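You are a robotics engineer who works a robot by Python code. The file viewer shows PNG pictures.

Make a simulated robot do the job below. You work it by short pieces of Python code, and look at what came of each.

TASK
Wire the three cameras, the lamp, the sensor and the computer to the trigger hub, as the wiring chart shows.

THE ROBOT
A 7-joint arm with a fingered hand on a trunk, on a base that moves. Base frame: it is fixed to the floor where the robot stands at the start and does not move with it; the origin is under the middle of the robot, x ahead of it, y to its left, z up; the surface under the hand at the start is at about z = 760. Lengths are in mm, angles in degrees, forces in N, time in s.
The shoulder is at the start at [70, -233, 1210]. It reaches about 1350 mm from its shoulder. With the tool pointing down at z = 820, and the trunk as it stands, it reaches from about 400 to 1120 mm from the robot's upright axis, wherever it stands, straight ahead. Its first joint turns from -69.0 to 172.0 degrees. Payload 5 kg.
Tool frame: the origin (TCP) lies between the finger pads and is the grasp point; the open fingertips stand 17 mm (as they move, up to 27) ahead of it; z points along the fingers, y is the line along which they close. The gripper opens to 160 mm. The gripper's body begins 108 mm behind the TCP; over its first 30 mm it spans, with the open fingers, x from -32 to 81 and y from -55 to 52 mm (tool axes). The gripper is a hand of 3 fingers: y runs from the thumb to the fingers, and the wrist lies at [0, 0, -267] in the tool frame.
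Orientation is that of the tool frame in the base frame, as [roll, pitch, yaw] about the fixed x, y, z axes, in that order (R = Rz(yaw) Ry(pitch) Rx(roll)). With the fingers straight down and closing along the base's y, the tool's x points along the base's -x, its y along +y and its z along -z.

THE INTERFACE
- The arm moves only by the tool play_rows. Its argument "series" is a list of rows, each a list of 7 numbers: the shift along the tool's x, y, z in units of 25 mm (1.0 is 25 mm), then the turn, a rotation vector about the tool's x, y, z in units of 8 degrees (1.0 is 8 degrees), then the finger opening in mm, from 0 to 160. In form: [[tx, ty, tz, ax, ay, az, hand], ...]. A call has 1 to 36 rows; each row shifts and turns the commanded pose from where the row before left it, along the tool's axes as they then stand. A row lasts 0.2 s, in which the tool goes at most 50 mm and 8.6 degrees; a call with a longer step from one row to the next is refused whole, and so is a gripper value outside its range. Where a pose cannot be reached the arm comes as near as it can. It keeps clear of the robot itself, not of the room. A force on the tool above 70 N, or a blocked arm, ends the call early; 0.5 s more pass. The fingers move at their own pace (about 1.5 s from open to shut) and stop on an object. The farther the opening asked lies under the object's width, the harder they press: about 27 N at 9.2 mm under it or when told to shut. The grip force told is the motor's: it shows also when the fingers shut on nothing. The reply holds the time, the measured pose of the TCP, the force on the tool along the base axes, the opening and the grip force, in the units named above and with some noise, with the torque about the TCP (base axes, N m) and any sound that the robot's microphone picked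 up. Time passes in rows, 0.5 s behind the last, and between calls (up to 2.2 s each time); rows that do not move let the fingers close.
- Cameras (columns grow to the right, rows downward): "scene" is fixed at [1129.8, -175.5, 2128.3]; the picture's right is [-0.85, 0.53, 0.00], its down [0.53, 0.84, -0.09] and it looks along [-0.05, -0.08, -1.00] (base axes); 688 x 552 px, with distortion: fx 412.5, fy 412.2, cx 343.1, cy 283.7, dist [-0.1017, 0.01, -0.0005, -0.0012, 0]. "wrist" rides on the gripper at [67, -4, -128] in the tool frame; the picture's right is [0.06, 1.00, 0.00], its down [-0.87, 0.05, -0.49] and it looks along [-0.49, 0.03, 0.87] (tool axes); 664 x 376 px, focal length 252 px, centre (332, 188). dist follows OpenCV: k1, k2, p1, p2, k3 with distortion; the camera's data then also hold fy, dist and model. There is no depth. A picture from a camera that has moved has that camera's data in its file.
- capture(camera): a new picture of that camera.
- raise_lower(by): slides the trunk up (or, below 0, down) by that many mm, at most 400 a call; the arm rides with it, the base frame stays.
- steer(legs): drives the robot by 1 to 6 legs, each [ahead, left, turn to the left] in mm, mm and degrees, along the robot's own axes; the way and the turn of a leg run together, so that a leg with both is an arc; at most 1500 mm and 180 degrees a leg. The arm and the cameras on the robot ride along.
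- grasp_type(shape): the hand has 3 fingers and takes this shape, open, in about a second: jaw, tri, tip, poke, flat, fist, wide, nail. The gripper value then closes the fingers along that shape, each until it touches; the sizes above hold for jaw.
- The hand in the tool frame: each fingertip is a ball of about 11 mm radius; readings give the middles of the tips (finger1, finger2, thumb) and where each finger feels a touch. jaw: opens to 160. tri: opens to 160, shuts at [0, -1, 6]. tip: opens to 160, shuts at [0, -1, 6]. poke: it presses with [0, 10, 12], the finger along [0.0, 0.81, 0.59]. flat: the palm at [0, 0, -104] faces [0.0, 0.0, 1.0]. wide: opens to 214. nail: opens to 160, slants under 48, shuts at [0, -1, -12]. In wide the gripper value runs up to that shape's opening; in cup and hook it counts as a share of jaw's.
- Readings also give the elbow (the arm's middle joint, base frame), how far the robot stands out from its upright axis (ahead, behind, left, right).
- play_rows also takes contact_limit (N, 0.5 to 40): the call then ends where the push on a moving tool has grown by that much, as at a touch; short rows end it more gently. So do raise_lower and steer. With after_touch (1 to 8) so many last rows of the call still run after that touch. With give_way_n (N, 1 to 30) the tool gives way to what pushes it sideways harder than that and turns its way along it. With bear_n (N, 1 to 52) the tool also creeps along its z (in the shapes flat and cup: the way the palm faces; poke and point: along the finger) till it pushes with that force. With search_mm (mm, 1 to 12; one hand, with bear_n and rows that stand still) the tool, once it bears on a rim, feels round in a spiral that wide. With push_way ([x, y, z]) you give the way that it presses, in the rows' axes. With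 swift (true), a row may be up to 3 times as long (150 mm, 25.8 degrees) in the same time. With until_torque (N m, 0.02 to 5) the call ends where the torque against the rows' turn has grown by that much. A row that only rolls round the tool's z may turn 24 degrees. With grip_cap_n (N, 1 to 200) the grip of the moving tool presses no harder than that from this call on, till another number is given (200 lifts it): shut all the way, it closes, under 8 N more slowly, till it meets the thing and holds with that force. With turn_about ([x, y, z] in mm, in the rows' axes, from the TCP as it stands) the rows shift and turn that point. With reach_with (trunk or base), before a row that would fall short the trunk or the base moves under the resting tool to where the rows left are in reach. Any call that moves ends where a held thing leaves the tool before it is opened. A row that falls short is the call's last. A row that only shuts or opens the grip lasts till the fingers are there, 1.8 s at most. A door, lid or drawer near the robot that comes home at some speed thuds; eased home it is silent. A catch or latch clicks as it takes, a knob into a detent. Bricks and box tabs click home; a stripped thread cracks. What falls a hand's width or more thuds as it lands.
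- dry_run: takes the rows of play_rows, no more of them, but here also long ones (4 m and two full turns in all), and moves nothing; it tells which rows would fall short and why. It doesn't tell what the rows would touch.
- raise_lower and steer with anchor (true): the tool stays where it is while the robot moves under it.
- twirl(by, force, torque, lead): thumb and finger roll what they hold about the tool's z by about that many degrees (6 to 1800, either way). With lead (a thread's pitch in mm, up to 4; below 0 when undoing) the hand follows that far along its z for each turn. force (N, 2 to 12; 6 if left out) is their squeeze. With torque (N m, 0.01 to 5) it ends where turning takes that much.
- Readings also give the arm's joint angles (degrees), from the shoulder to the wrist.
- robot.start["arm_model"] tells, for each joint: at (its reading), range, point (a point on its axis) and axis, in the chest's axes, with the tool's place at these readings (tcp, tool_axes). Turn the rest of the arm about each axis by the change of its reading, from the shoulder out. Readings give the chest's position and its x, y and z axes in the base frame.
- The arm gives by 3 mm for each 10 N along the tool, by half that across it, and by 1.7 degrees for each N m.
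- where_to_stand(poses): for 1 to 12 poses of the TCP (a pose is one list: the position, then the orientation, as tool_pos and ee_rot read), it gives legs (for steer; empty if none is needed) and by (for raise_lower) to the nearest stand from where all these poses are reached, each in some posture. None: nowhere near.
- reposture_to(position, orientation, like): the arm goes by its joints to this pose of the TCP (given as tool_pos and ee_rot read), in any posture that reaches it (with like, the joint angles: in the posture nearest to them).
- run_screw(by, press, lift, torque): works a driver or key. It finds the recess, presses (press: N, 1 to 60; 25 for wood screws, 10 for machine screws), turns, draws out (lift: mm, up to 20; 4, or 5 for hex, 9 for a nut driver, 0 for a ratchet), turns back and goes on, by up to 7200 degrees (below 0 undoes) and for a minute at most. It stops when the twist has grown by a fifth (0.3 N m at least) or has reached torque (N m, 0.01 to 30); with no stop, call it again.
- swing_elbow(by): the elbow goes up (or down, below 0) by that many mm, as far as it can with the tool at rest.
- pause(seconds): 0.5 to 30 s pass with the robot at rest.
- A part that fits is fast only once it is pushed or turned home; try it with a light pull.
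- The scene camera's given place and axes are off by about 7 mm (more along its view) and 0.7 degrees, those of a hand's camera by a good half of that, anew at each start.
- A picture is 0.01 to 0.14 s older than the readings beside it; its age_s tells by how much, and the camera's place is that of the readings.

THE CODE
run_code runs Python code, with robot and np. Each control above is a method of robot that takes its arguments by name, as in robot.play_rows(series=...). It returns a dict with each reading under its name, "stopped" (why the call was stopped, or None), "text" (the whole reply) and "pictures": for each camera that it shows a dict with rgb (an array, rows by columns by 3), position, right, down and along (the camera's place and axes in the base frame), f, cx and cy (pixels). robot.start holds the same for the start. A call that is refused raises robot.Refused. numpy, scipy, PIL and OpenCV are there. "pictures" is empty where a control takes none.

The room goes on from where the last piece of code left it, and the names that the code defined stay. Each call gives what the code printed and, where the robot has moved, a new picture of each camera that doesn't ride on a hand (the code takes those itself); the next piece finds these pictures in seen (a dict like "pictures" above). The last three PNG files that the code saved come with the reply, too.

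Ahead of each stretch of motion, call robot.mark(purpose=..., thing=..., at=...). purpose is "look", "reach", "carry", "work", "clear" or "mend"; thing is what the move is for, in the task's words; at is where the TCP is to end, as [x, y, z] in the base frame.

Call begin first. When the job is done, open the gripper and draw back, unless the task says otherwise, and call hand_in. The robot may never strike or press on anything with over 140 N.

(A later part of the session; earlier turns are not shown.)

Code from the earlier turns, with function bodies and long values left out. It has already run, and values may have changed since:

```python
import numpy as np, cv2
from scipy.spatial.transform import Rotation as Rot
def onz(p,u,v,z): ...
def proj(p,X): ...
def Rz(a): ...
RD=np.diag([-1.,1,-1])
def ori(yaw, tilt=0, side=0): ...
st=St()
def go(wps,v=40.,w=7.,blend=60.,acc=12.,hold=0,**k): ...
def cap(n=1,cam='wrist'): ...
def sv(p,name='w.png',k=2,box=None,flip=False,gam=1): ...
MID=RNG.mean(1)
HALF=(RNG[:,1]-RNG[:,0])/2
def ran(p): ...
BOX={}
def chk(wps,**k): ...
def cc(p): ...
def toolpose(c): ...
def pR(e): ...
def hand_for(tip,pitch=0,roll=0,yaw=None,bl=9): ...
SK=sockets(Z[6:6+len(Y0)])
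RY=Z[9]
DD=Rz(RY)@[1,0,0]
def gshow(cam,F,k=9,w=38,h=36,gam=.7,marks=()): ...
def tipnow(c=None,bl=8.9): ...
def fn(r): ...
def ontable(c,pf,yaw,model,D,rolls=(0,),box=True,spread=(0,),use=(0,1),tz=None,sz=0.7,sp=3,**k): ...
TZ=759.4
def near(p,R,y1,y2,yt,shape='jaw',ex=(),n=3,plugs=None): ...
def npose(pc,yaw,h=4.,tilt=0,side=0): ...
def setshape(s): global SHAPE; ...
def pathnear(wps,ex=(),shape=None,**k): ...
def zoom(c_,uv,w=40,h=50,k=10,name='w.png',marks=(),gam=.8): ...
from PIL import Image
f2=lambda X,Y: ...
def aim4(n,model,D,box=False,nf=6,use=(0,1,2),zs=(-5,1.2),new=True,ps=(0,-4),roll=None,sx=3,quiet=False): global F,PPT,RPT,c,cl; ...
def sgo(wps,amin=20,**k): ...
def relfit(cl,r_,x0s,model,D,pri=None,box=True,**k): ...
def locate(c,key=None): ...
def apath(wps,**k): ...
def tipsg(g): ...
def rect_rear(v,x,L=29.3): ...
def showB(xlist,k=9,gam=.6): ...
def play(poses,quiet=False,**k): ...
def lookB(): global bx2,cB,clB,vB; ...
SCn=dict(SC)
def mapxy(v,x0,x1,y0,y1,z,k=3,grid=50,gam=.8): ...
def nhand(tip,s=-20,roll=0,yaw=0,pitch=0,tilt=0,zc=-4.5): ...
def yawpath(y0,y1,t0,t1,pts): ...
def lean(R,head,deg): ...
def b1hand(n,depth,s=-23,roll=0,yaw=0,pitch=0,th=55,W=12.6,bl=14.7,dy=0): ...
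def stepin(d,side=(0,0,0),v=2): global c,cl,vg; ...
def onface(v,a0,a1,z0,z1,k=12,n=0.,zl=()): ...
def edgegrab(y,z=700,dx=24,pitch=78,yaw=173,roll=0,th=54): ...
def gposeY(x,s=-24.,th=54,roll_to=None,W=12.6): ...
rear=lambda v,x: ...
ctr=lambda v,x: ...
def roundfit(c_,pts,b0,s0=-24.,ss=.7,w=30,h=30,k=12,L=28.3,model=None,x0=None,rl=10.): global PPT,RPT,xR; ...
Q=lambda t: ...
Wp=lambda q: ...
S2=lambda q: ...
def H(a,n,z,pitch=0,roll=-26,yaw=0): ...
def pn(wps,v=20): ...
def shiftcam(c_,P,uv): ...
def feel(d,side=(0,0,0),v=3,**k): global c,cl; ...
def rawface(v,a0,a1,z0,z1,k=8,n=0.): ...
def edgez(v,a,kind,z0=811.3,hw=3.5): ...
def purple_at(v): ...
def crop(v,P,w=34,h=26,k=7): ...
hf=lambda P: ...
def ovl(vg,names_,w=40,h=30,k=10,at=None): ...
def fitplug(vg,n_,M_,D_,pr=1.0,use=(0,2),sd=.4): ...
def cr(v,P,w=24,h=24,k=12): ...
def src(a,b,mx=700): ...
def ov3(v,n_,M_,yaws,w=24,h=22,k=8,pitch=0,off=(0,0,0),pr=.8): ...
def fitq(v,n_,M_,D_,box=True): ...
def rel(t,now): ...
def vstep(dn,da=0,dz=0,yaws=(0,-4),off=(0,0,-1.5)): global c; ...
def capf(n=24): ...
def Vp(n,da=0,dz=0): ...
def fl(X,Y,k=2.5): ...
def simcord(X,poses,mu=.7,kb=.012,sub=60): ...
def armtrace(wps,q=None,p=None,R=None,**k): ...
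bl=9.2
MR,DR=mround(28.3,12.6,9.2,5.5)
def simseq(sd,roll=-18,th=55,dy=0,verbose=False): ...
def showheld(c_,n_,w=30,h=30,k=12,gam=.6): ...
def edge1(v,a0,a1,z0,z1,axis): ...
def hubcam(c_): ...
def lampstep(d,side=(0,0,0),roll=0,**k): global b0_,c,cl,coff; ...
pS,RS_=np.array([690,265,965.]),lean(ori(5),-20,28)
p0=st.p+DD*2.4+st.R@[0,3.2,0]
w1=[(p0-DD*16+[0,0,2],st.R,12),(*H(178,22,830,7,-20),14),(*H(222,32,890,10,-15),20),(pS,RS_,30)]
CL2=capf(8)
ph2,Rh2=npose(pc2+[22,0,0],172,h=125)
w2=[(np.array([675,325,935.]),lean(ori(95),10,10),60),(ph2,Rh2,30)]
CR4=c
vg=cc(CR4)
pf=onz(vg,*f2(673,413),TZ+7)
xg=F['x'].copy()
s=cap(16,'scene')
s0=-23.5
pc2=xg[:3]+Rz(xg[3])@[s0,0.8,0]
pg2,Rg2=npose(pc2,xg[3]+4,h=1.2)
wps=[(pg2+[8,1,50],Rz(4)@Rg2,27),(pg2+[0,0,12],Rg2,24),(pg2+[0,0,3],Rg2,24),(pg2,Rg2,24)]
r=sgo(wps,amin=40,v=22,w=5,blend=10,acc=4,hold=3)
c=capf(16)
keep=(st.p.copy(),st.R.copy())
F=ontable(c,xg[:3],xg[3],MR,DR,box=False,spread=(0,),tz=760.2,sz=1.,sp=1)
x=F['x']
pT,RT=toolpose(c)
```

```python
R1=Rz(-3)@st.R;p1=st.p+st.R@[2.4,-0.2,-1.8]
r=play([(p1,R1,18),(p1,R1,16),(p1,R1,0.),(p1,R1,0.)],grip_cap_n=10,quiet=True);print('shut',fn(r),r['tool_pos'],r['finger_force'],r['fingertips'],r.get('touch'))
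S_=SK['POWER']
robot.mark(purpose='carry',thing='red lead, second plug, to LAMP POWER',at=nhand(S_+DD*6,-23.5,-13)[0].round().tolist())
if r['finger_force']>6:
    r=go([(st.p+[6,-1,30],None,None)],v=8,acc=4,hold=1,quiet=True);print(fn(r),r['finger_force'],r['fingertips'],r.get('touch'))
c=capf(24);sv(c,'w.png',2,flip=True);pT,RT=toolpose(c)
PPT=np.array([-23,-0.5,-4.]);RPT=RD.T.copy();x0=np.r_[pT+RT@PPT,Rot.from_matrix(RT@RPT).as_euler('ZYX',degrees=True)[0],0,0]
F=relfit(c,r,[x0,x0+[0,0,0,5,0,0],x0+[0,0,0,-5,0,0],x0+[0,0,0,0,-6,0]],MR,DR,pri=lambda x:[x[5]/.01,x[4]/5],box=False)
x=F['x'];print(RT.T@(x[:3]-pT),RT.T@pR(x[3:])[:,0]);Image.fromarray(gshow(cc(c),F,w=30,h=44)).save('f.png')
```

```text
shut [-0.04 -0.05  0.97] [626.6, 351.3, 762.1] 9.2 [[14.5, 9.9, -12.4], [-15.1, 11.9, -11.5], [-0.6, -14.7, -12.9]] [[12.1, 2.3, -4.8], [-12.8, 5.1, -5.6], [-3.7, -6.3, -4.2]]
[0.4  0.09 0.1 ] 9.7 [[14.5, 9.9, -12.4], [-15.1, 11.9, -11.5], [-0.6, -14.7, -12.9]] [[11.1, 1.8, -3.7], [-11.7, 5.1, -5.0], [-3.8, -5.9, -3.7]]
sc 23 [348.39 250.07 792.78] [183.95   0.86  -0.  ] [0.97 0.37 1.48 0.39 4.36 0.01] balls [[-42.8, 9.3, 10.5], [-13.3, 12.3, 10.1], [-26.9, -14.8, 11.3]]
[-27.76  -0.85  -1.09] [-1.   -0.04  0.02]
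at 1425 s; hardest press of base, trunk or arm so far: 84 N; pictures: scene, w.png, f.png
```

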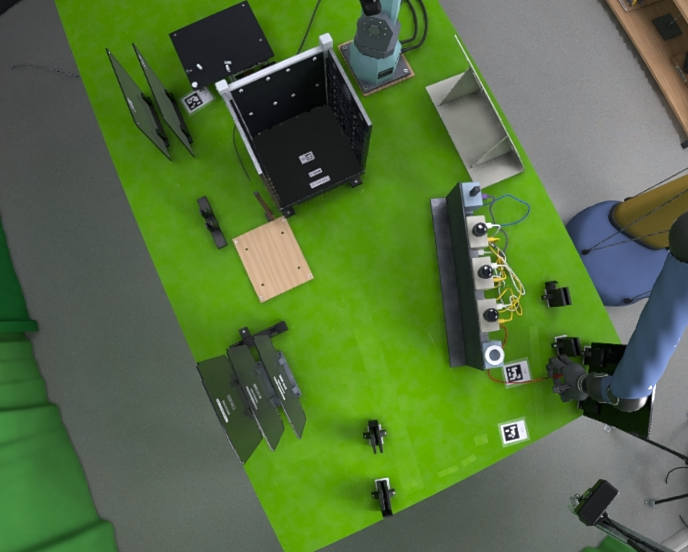

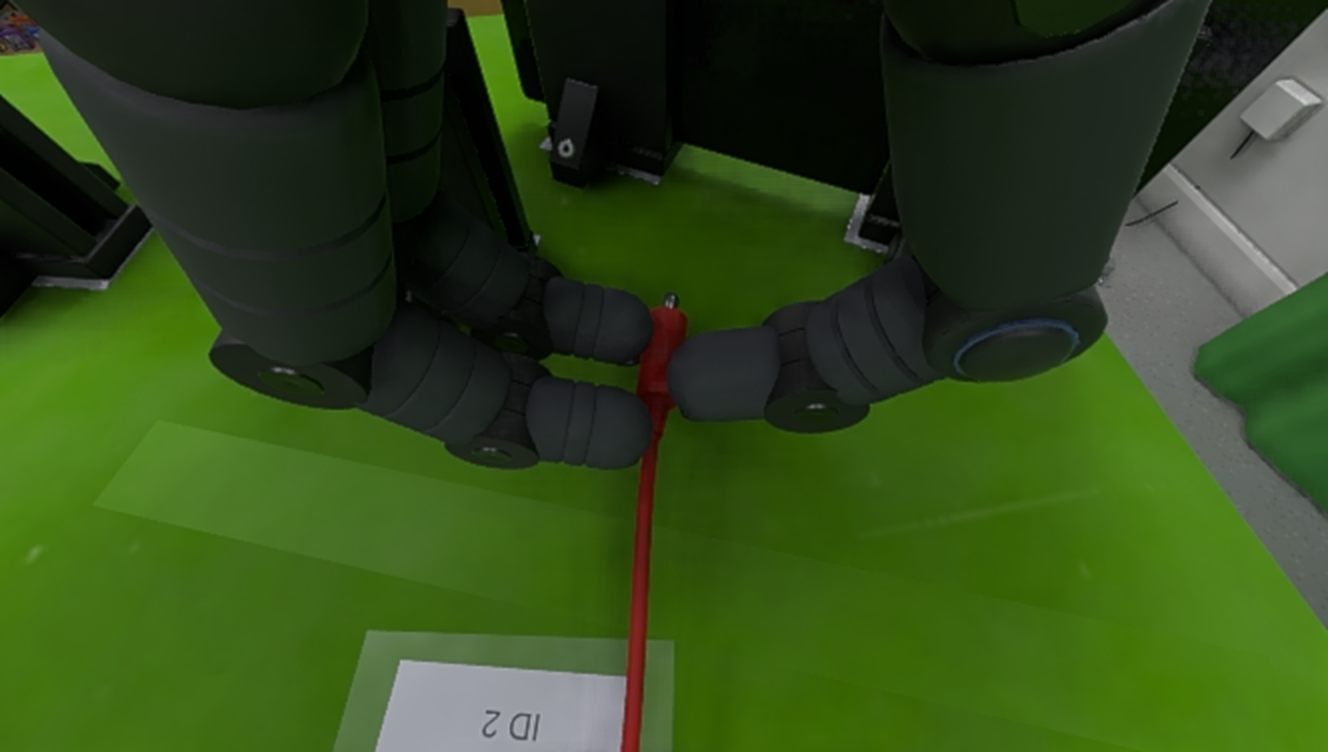

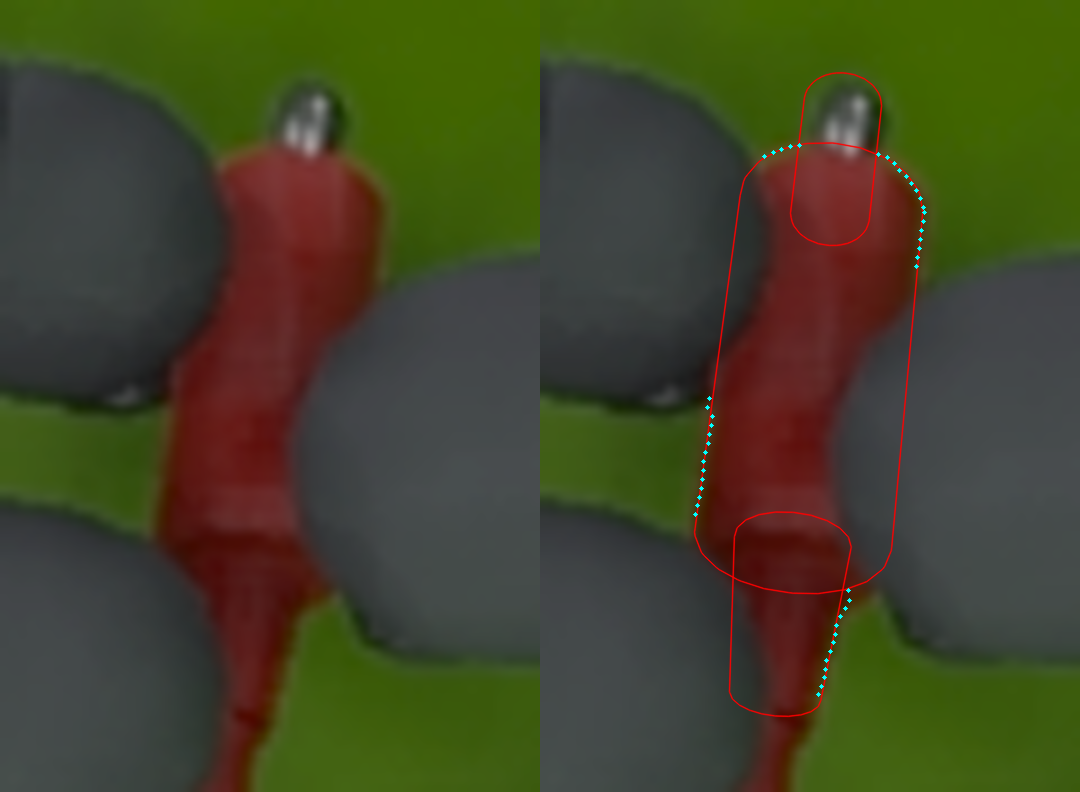

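```python
import inspect
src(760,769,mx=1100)
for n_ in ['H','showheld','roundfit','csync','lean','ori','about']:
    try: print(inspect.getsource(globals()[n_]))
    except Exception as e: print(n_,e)
keep=(st.p.copy(),st.R.copy())
c=capf(16);sv(c,'w.png',2,flip=True)
print(st.p,keep[0])
s=cap(8,'scene');SCn['rgb']=s['rgb'];Image.fromarray(mapxy(SCn,400,1000,-100,520,765,k=1.6)).save('o.png')
```

```text
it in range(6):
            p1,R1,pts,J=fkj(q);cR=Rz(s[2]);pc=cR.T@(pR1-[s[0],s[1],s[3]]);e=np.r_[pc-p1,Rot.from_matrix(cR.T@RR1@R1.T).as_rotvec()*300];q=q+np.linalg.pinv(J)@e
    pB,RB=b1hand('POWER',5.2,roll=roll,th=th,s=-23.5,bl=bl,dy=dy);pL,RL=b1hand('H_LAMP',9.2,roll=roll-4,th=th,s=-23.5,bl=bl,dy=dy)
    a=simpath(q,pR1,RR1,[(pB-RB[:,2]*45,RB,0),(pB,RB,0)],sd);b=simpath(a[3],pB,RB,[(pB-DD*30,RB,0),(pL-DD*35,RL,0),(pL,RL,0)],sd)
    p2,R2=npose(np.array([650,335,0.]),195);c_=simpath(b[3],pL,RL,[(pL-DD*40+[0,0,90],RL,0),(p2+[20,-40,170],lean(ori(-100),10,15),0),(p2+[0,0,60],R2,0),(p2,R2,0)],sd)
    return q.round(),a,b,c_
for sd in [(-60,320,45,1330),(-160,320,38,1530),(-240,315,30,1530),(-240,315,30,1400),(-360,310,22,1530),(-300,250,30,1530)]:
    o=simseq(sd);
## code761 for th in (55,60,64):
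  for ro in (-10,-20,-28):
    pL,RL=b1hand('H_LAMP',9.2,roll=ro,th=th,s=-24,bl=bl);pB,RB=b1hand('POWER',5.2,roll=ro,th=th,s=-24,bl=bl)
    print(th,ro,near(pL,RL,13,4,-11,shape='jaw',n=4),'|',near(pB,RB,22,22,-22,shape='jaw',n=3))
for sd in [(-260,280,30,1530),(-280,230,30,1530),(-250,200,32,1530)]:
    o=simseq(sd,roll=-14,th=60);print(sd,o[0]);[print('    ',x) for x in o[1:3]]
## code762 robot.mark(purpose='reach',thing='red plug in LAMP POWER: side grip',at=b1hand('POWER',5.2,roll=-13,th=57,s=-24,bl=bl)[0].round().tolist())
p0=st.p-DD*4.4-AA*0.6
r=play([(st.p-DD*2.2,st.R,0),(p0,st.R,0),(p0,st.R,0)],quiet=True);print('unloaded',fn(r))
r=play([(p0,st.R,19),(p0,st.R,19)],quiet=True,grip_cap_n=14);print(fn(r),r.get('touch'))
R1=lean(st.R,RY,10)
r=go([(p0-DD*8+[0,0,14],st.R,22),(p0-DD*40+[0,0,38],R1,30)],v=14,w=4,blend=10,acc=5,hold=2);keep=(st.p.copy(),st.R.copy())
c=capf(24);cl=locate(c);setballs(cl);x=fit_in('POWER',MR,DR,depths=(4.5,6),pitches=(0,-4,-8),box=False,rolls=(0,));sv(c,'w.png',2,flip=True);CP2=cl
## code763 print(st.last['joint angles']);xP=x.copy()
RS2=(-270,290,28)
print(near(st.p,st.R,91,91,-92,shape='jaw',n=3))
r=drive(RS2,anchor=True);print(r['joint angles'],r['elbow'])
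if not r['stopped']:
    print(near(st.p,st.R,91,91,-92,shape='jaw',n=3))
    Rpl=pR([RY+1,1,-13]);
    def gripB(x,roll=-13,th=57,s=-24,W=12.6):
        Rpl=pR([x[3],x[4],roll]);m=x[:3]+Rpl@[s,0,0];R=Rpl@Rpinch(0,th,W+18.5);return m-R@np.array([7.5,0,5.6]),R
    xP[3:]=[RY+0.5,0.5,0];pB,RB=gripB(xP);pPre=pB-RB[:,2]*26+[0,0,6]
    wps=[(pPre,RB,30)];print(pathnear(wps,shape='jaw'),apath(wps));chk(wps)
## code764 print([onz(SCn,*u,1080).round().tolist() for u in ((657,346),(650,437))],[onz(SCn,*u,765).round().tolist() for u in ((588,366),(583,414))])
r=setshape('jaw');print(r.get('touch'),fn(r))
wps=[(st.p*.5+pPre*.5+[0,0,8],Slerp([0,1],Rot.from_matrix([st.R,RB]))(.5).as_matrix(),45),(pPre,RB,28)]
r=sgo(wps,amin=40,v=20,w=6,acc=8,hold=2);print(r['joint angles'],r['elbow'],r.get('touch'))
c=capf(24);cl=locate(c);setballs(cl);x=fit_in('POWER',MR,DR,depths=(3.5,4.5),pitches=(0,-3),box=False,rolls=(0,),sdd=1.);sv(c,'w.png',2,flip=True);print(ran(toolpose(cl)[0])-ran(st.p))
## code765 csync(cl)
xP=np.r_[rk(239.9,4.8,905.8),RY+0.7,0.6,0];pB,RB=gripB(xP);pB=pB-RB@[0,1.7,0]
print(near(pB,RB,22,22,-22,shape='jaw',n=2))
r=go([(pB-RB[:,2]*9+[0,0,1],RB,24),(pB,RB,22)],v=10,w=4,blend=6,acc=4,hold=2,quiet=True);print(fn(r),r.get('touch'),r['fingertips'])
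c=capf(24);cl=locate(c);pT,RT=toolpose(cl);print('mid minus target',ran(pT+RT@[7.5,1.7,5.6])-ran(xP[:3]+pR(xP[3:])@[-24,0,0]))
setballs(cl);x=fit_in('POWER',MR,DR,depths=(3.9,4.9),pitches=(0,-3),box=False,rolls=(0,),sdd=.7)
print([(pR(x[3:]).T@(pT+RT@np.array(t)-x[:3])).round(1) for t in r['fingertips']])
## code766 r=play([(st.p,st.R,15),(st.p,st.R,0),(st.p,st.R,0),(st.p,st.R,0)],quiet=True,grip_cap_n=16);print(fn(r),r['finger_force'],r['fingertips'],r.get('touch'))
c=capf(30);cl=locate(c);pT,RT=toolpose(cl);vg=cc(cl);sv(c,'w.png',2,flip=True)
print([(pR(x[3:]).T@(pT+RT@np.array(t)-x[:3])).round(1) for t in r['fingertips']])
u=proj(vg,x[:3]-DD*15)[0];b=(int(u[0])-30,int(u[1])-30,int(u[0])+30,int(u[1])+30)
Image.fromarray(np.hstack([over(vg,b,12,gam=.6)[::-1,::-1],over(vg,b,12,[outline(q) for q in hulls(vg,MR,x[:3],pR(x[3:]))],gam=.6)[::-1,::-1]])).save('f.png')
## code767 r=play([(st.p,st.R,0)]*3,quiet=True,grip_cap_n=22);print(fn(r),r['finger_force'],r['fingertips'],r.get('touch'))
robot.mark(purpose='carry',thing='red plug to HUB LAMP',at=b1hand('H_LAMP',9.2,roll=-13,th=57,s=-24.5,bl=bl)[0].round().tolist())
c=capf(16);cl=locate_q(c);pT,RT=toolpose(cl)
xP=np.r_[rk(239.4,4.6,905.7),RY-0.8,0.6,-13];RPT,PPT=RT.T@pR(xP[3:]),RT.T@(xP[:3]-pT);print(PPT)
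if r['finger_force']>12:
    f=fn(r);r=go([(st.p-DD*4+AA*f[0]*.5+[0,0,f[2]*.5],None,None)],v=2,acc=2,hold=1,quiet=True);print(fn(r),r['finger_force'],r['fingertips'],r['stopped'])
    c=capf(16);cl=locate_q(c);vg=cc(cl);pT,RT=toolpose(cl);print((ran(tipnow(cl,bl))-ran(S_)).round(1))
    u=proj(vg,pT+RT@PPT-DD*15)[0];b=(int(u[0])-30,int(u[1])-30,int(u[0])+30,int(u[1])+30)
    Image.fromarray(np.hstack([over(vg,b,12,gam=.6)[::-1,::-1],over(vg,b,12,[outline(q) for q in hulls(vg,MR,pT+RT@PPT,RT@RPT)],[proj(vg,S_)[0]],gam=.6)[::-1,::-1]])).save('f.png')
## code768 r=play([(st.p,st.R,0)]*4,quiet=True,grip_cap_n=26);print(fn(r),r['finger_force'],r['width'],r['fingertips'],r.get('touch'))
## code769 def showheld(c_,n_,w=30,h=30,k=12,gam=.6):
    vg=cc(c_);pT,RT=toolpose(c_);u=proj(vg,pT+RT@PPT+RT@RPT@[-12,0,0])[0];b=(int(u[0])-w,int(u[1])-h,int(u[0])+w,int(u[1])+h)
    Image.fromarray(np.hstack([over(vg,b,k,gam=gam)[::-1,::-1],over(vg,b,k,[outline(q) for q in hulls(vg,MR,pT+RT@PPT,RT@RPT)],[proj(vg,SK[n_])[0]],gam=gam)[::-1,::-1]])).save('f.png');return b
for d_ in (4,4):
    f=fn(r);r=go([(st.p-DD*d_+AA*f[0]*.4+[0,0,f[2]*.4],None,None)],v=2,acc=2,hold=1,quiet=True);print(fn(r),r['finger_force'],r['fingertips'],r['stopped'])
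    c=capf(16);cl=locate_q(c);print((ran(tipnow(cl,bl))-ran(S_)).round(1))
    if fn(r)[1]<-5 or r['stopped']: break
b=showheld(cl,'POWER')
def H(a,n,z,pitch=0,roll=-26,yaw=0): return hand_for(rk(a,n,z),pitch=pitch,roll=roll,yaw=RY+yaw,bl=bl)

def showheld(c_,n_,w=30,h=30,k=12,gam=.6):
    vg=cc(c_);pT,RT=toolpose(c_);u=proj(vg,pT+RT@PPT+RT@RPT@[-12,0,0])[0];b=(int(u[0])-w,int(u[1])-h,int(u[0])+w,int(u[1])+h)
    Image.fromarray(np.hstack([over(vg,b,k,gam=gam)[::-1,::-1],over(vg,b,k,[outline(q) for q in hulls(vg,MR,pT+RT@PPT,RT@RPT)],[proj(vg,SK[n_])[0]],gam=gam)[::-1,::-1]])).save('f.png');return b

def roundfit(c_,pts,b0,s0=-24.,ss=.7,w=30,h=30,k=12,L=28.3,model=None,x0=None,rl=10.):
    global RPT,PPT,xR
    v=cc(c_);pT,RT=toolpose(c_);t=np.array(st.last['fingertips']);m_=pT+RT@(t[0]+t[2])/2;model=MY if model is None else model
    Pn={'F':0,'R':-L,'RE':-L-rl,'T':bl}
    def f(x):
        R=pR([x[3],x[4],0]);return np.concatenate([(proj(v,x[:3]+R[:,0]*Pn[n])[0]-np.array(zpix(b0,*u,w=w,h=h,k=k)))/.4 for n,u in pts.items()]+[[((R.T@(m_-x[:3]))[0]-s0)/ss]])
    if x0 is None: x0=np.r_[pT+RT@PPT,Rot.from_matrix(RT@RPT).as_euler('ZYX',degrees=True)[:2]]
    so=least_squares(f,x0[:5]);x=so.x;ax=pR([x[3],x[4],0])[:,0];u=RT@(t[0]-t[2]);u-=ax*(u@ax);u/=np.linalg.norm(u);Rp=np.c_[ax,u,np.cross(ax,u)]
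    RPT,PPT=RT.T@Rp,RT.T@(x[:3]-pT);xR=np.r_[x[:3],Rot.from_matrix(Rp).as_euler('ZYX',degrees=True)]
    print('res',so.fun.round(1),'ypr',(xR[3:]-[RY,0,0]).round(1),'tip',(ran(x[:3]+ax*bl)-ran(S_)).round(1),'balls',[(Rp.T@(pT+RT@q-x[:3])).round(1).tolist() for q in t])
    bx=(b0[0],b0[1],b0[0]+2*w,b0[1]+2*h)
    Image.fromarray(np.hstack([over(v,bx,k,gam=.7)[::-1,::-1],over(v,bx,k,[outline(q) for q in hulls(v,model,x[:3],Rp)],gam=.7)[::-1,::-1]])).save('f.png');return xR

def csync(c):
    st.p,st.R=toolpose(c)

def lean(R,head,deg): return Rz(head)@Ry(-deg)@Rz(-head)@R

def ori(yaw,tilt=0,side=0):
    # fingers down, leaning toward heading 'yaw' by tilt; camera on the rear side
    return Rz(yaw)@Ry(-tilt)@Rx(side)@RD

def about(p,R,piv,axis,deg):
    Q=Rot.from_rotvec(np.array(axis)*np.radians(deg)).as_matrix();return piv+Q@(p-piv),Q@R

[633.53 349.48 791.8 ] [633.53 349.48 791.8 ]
at 1425 s; hardest press of base, trunk or arm so far: 84 N; pictures: w.png, o.png
```

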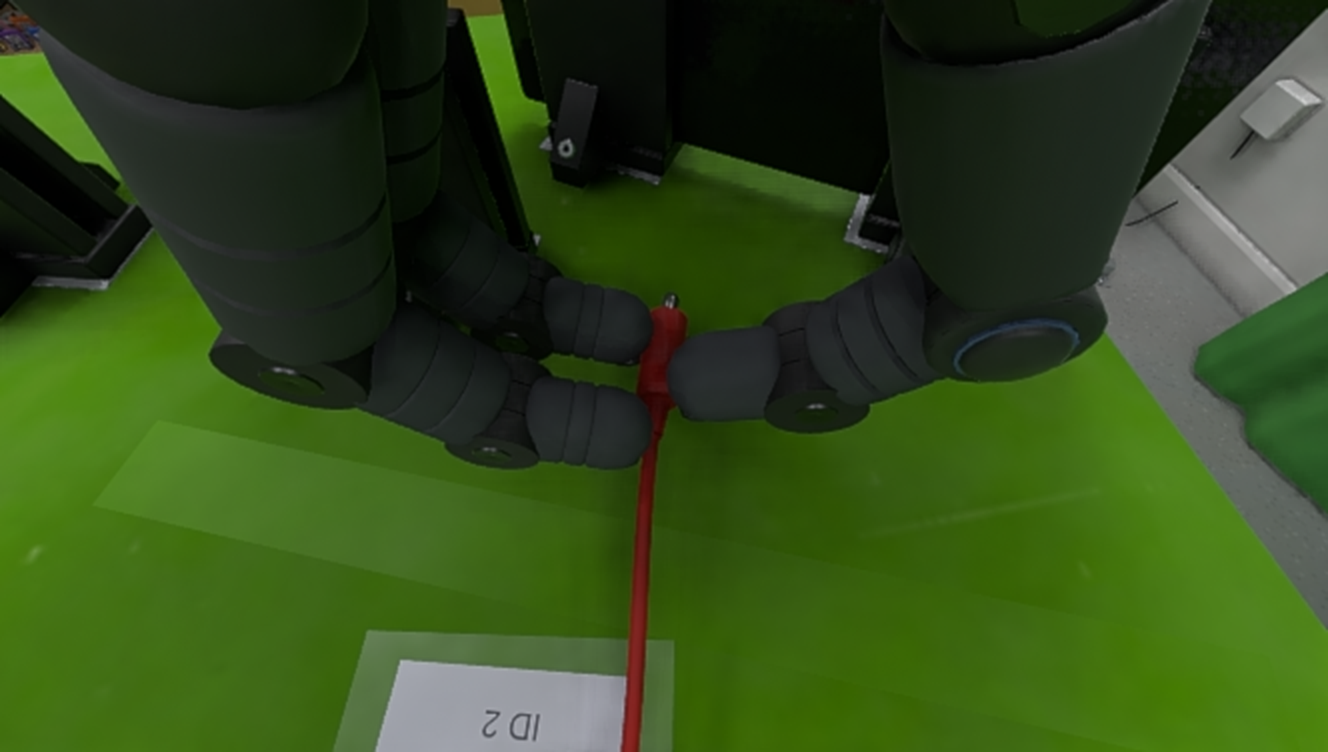

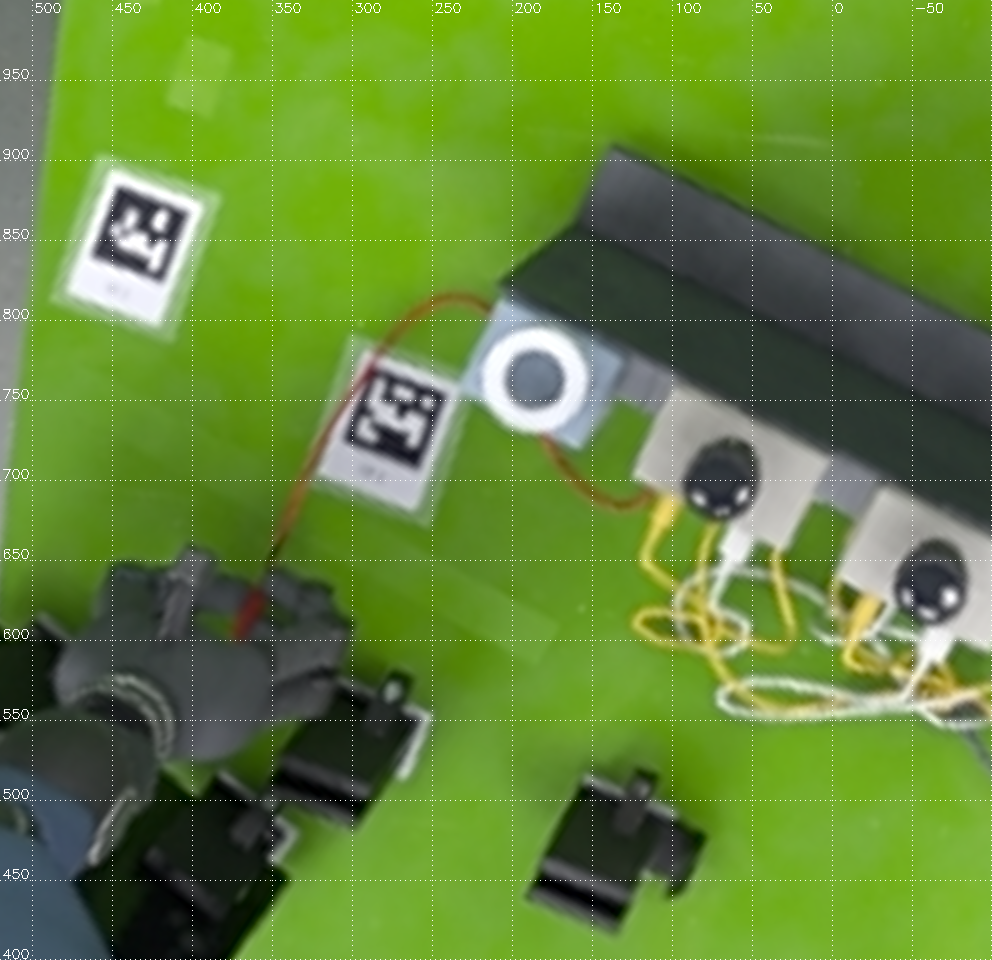

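```python
PPT=np.array([-24.5,-0.9,-5.]);RPT=Rot.align_vectors([[-1,-0.04,0.0]],[RD.T[:,0]])[0].as_matrix()@RD.T
S_=SK['POWER']
pA,RA=hand_for(S_-DD*32+[0,0,4],roll=-13,yaw=RY,bl=bl)
print(pA, ran(pA))
wps=[(np.array([655,342,870.]),ori(152),0),(np.array([678,322,935.]),lean(ori(95),10,8),0),(np.array([698,250,940.]),lean(ori(25),-10,10),0),(pA,RA,0)]
print(pathnear(wps),apath(wps));print(chk(wps)['text'])
pC,RC=hand_for(S_+DD*9.2,roll=-13,yaw=RY,bl=bl)
print(apath(wps+[(pC,RC,0)]));print(chk(wps+[(pC,RC,0)])['text'])
print(near(pC,RC,9.9,11.9,-14.7,shape='nail',n=4))
```

```text
[723.98 180.17 905.63] [239.25  65.72 905.63]
[('holder2', (27.3, 'f21.75')), ('tops', (41.5, 'f20.5')), ('knob2', (44.4, 'f21.0')), ('table', (45.2, 'th0.0'))] ((81, 'panel'), 2, array([ 75.,  42., -96.,  55., -82.,  -5.,  66.]), array([ 432.,    9., 1410.]))
30 clear (57, 'lens240') | every row is in reach
every row is in reach
fingertips at the last pose, as now bent (base frame): [[715.0, 196.0, 915.0], [743.0, 186.0, 914.0], [719.0, 169.0, 921.0]]
((63, 'rig'), 2, array([ 75.,  39., -97.,  44., -81.,  -2.,  59.]), array([ 437.,   41., 1406.]))
31 clear (28, 'lens240') | every row is in reach
every row is in reach
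fingertips at the last pose, as now bent (base frame): [[752.0, 178.0, 910.0], [780.0, 168.0, 910.0], [756.0, 151.0, 917.0]]
[(0.3, 'tops', 'f20.5'), (21.8, 'lens240', 'f20.25'), (42.7, 'lens124', 'th2.0'), (43.9, 'A_TRIG', 'th1.0')]
at 1425 s; hardest press of base, trunk or arm so far: 84 N; pictures: scene
```

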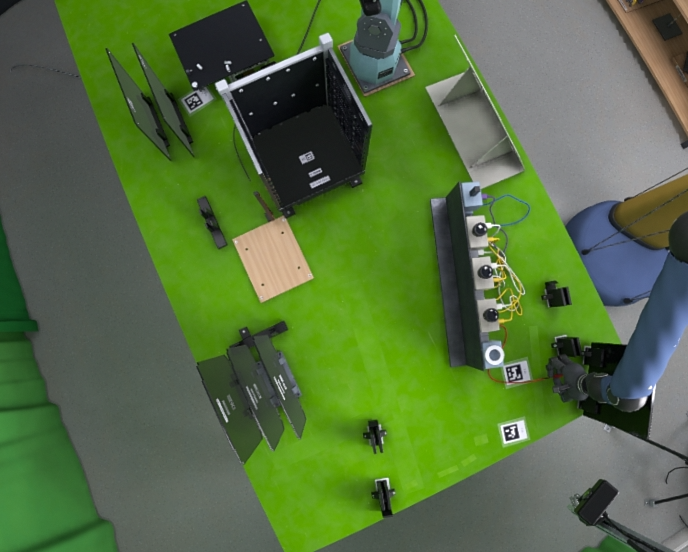

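```python
for ro in (0,-6,-13,-20,-26):
    pA,RA=hand_for(S_-DD*32+[0,0,4],roll=ro,yaw=RY,bl=bl);pC,RC=hand_for(S_+DD*9.2,roll=ro,yaw=RY,bl=bl)
    w=wps[:3]+[(pA,RA,0)]
    print(ro,apath(w),'|',apath(w+[(pC,RC,0)]),near(pC,RC,9.9,11.9,-14.7,shape='nail',n=3))
print(HALF,MID)
```

```text
0 ((81, 'panel'), 13, array([ 72.,  51., -91.,  67., -71.,  -4.,  67.]), array([ 407.,  -80., 1413.])) | ((81, 'panel'), 13, array([ 73.,  49., -92.,  58., -71.,  -1.,  61.]), array([ 415.,  -58., 1411.])) [(0.2, 'tops', 'f20.75'), (17.8, 'lens240', 'f20.5'), (31.6, 'lens124', 'th2.0')]
-6 ((81, 'panel'), 7, array([ 73.,  47., -93.,  62., -77.,  -5.,  67.]), array([ 420.,  -41., 1413.])) | ((81, 'panel'), 7, array([ 74.,  45., -94.,  52., -76.,  -2.,  61.]), array([ 427.,  -16., 1410.])) [(0.3, 'tops', 'f20.5'), (19.9, 'lens240', 'f20.25'), (36.3, 'lens124', 'th2.0')]
-13 ((81, 'panel'), 2, array([ 75.,  42., -96.,  55., -82.,  -5.,  66.]), array([ 432.,    9., 1410.])) | ((63, 'rig'), 2, array([ 75.,  39., -97.,  44., -81.,  -2.,  59.]), array([ 437.,   41., 1406.])) [(0.3, 'tops', 'f20.5'), (21.8, 'lens240', 'f20.25'), (42.7, 'lens124', 'th2.0')]
-20 ((80, 'rig'), -3, array([ 75.,  36., -99.,  46., -87.,  -5.,  64.]), array([ 439.,   67., 1404.])) | ((58, 'rig'), -3, array([  75.,   31., -101.,   32.,  -86.,   -2.,   55.]), array([ 439.,  112., 1395.])) [(0.3, 'tops', 'f20.5'), (23.2, 'lens240', 'th0.5'), (48.7, 'A_TRIG', 'th1.0')]
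-26 ((78, 'rig'), -7, array([  75.,   30., -102.,   36.,  -91.,   -4.,   60.]), array([ 439.,  126., 1393.])) | ((66, 'rig'), -7, array([  74.,   19., -123.,   12.,  -87.,   17.,   48.]), array([ 420.,  222., 1364.])) [(0.3, 'tops', 'f20.5'), (22.7, 'lens240', 'th0.5'), (53.2, 'A_TRIG', 'th1.0')]
[118.  85. 147.  71.  84. 115. 172.] [52. 62.  0. 73.  0.  0.  0.]
at 1425 s; hardest press of base, trunk or arm so far: 84 N; pictures: none, as the robot has not moved
```

```python
ro=-5
pA,RA=hand_for(S_-DD*24+[0,0,2],roll=ro,yaw=RY,bl=bl)
wps=[(np.array([655,342,865.]),ori(152),0),(np.array([676,322,925.]),lean(ori(95),10,6),0),(np.array([690,245,930.]),lean(ori(25),-10,8),0),(pA-DD*14+[0,0,4],Rz(8)@RA,0),(pA,RA,0)]
print(pathnear(wps))
robot.mark(purpose='carry',thing='red lead, second plug, to LAMP POWER',at=hand_for(S_+DD*6,roll=ro,yaw=RY,bl=bl)[0].round().tolist())
r=sgo(wps,amin=50,v=22,w=6.5,blend=35,acc=5,hold=2);print(r['joint angles'],r['elbow'],r['finger_force'],r['fingertips'],r.get('touch'),fn(r))
keep=(st.p.copy(),st.R.copy())
c=capf(32);cl=locate(c);sv(c,'w.png',2,flip=True);b=showheld(cl,'POWER',w=34,h=40,k=10);b0_=b[:2]
print((ran(tipnow(cl,bl))-ran(S_)).round(1),ran(toolpose(cl)[0])-ran(keep[0]))
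```

```text
[('holder2', (27.4, 'f21.75')), ('tops', (33.4, 'f20.75')), ('knob2', (44.3, 'f21.0')), ('A_TRIG', (45.0, 'th1.0'))]
35 clear (51, 'lens240') | every row is in reach
arm ((81, 'panel'), 8, array([ 73.,  47., -93.,  61., -76.,  -4.,  66.]), array([ 419.,  -43., 1412.]))
t 1432.5 pos [731.3, 176.4, 903.8] rot [-175.1, -0.4, 155.8] F [0.0, -0.1, 0.4] M [0.02, 0.0, -0.03] w 3.1 gf 9.8 stop None
[73.2, 48.0, -92.7, 62.3, -75.8, -4.9, 66.8] [425.9, -45.2, 1406.3] 9.8 [[14.5, 9.9, -12.4], [-15.1, 11.9, -11.5], [-0.1, -14.0, -12.7]] [[11.0, 3.7, -3.7], [-12.2, 4.6, -4.8], [-4.7, -6.5, -4.0]] [-0.08  0.09 -0.03]
sockets ['POWER'] shift [ 1.42 -1.18  0.36  0.02  0.03 -0.01] res 0.021
[ 0.1 23.9  0.2] [ 0.09 -0.1  -1.64]
at 1433 s; hardest press of base, trunk or arm so far: 84 N; pictures: scene, w.png, f.png
```

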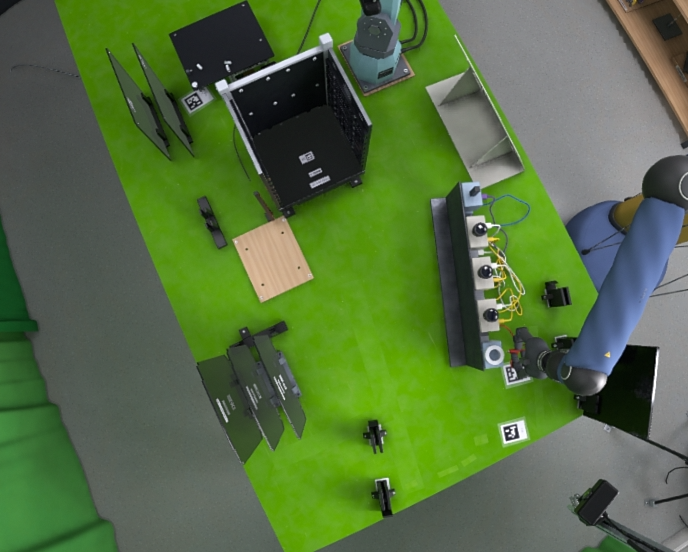

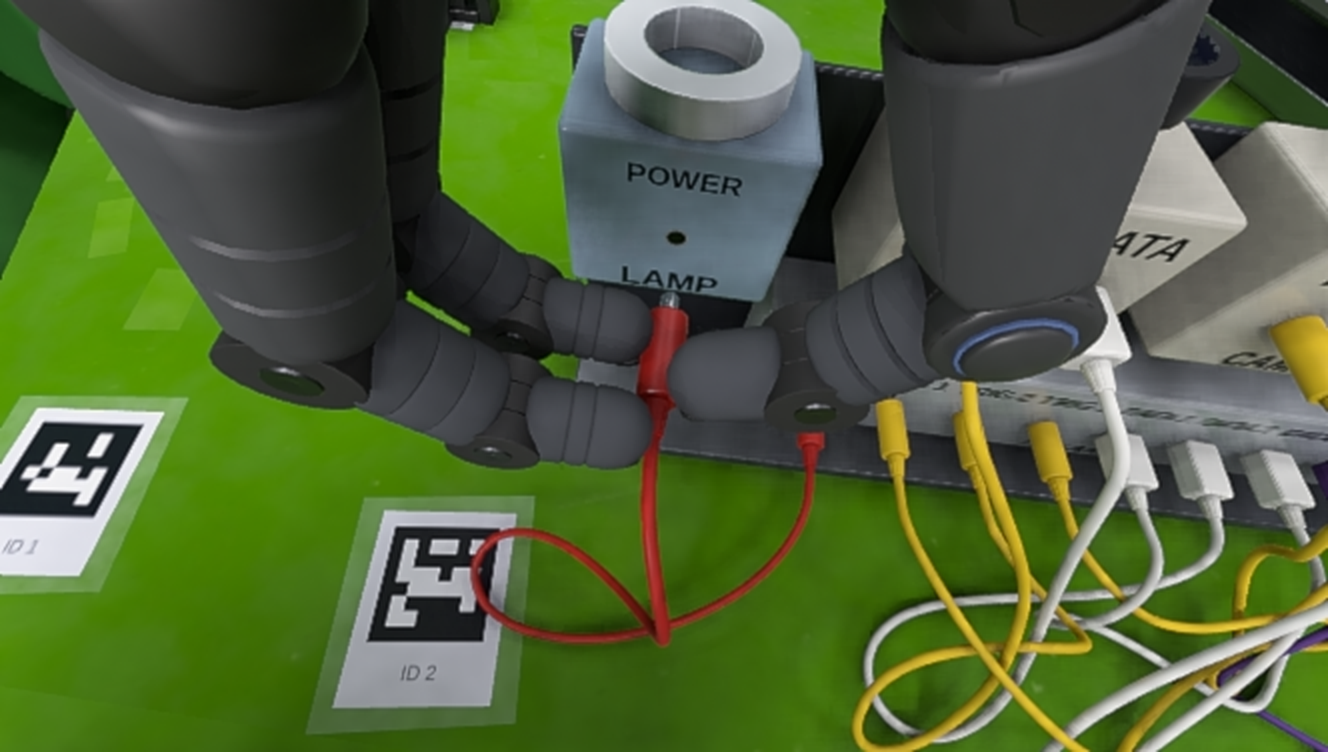

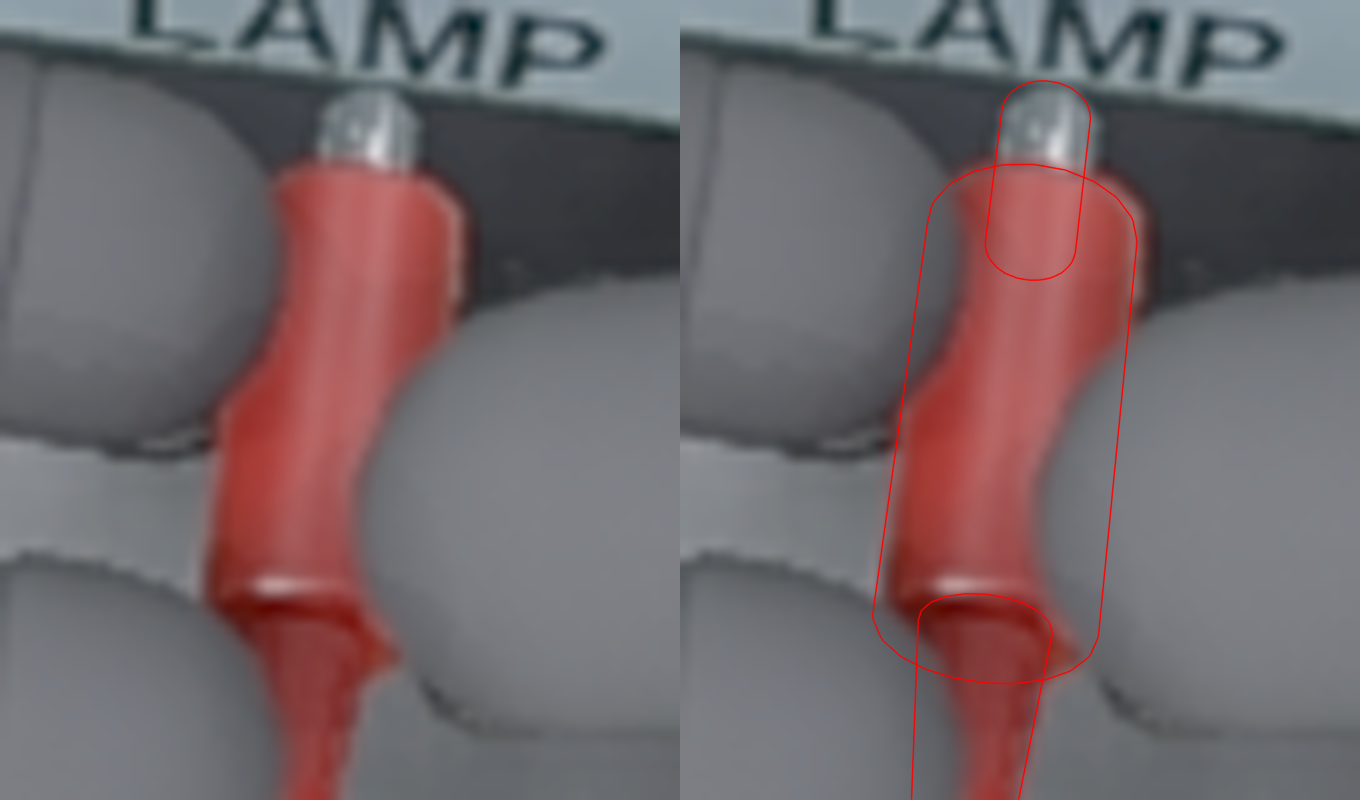

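```python
P0,R0_=PPT.copy(),RPT.copy()
aim4('POWER',MR,DR,new=False,zs=(-4.8,0.5))
print(P0,PPT)
```

```text
sc 48 ypr [-0.36 -0.9  -4.9 ] sd [0.32 0.18 0.47 0.14 0.8  0.01] PPT [-24.87  -1.31  -5.18] [-1.   -0.05 -0.02]
tip minus socket (a,n,z) [-0.37 23.49  0.61]
[-24.5  -0.9  -5. ] [-24.87  -1.31  -5.18]
at 1433 s; hardest press of base, trunk or arm so far: 84 N; pictures: w.png, f.png
```

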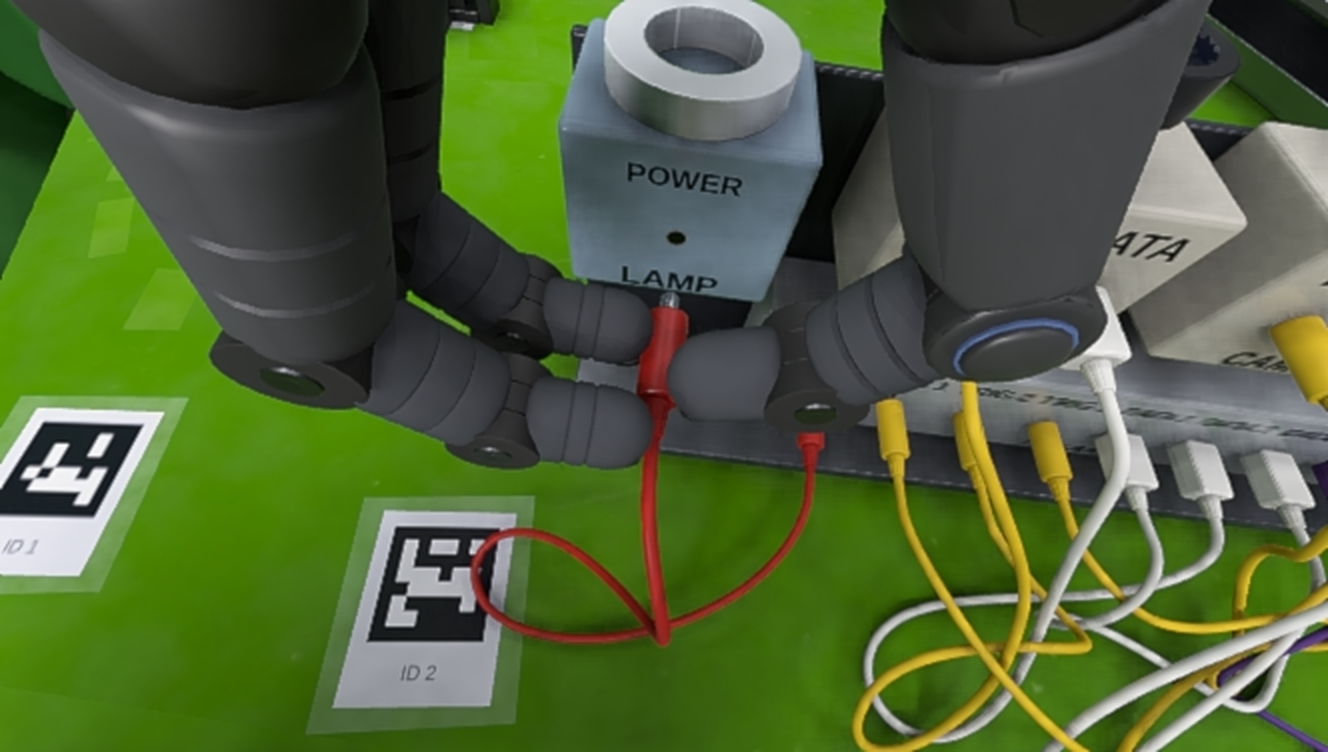

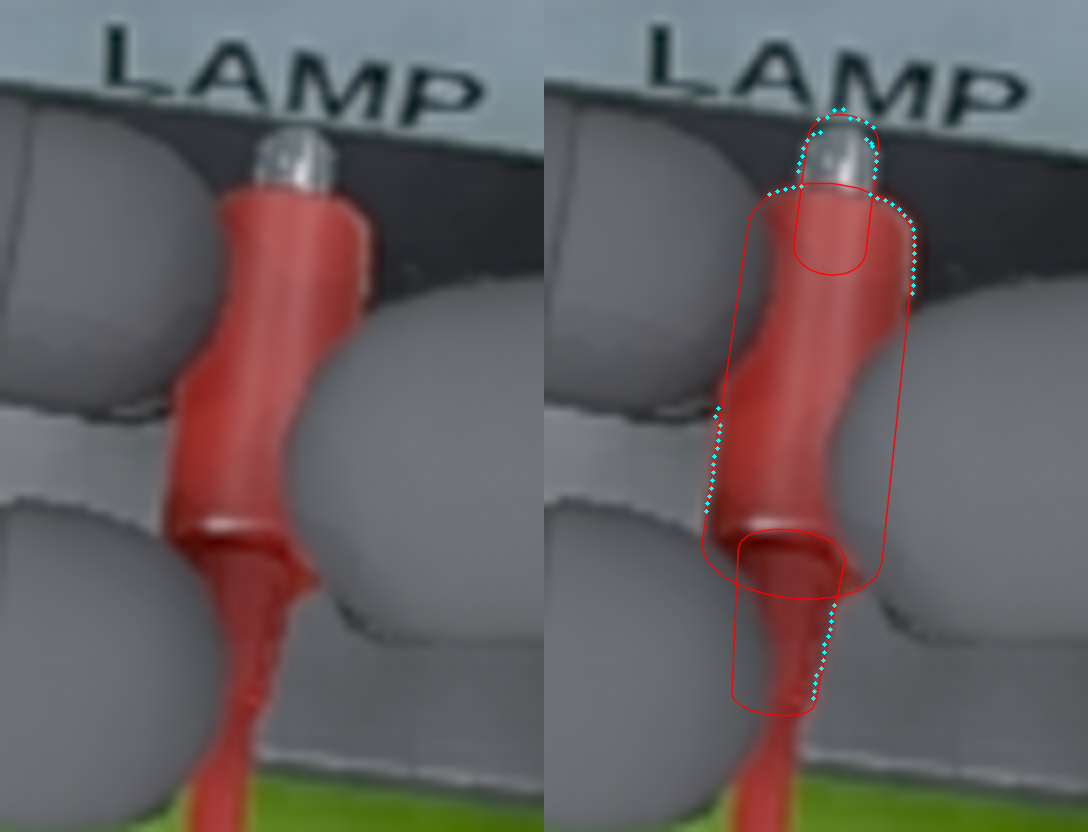

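```python
PPT=np.array([-24.6,-1.3,-5.1]);RPT=Rot.align_vectors([[-1,-0.05,-0.005]],[RD.T[:,0]])[0].as_matrix()@RD.T
robot.mark(purpose='work',thing='red plug into LAMP POWER',at=hand_for(S_+DD*8,roll=ro,yaw=RY,bl=bl)[0].round().tolist())
p,R=hand_for(S_-DD*2,roll=ro,yaw=RY,bl=bl)
r=go([(p,R,0)],v=8,w=2,acc=3,hold=2,quiet=True);print(fn(r),r['finger_force'],r['fingertips'])
c=capf(32);cl=locate(c);b=showheld(cl,'POWER',w=24,h=40,k=12,gam=.8);b0_=b[:2];print((ran(tipnow(cl,bl))-ran(S_)).round(1))
vg=cc(cl);u=proj(vg,S_)[0];zoom(vg,u+[0,-8],w=25,h=25,k=16,marks=[u],name='z.png');None
```

```text
[ 0.07  0.25 -0.07] 9.6 [[14.5, 9.9, -12.4], [-15.1, 11.9, -11.5], [-0.1, -14.0, -12.7]]
sockets [] shift [0. 0. 0. 0. 0. 0.] res None
[-2.   1.6  0.4]
at 1434 s; hardest press of base, trunk or arm so far: 84 N; pictures: scene, f.png, z.png
```

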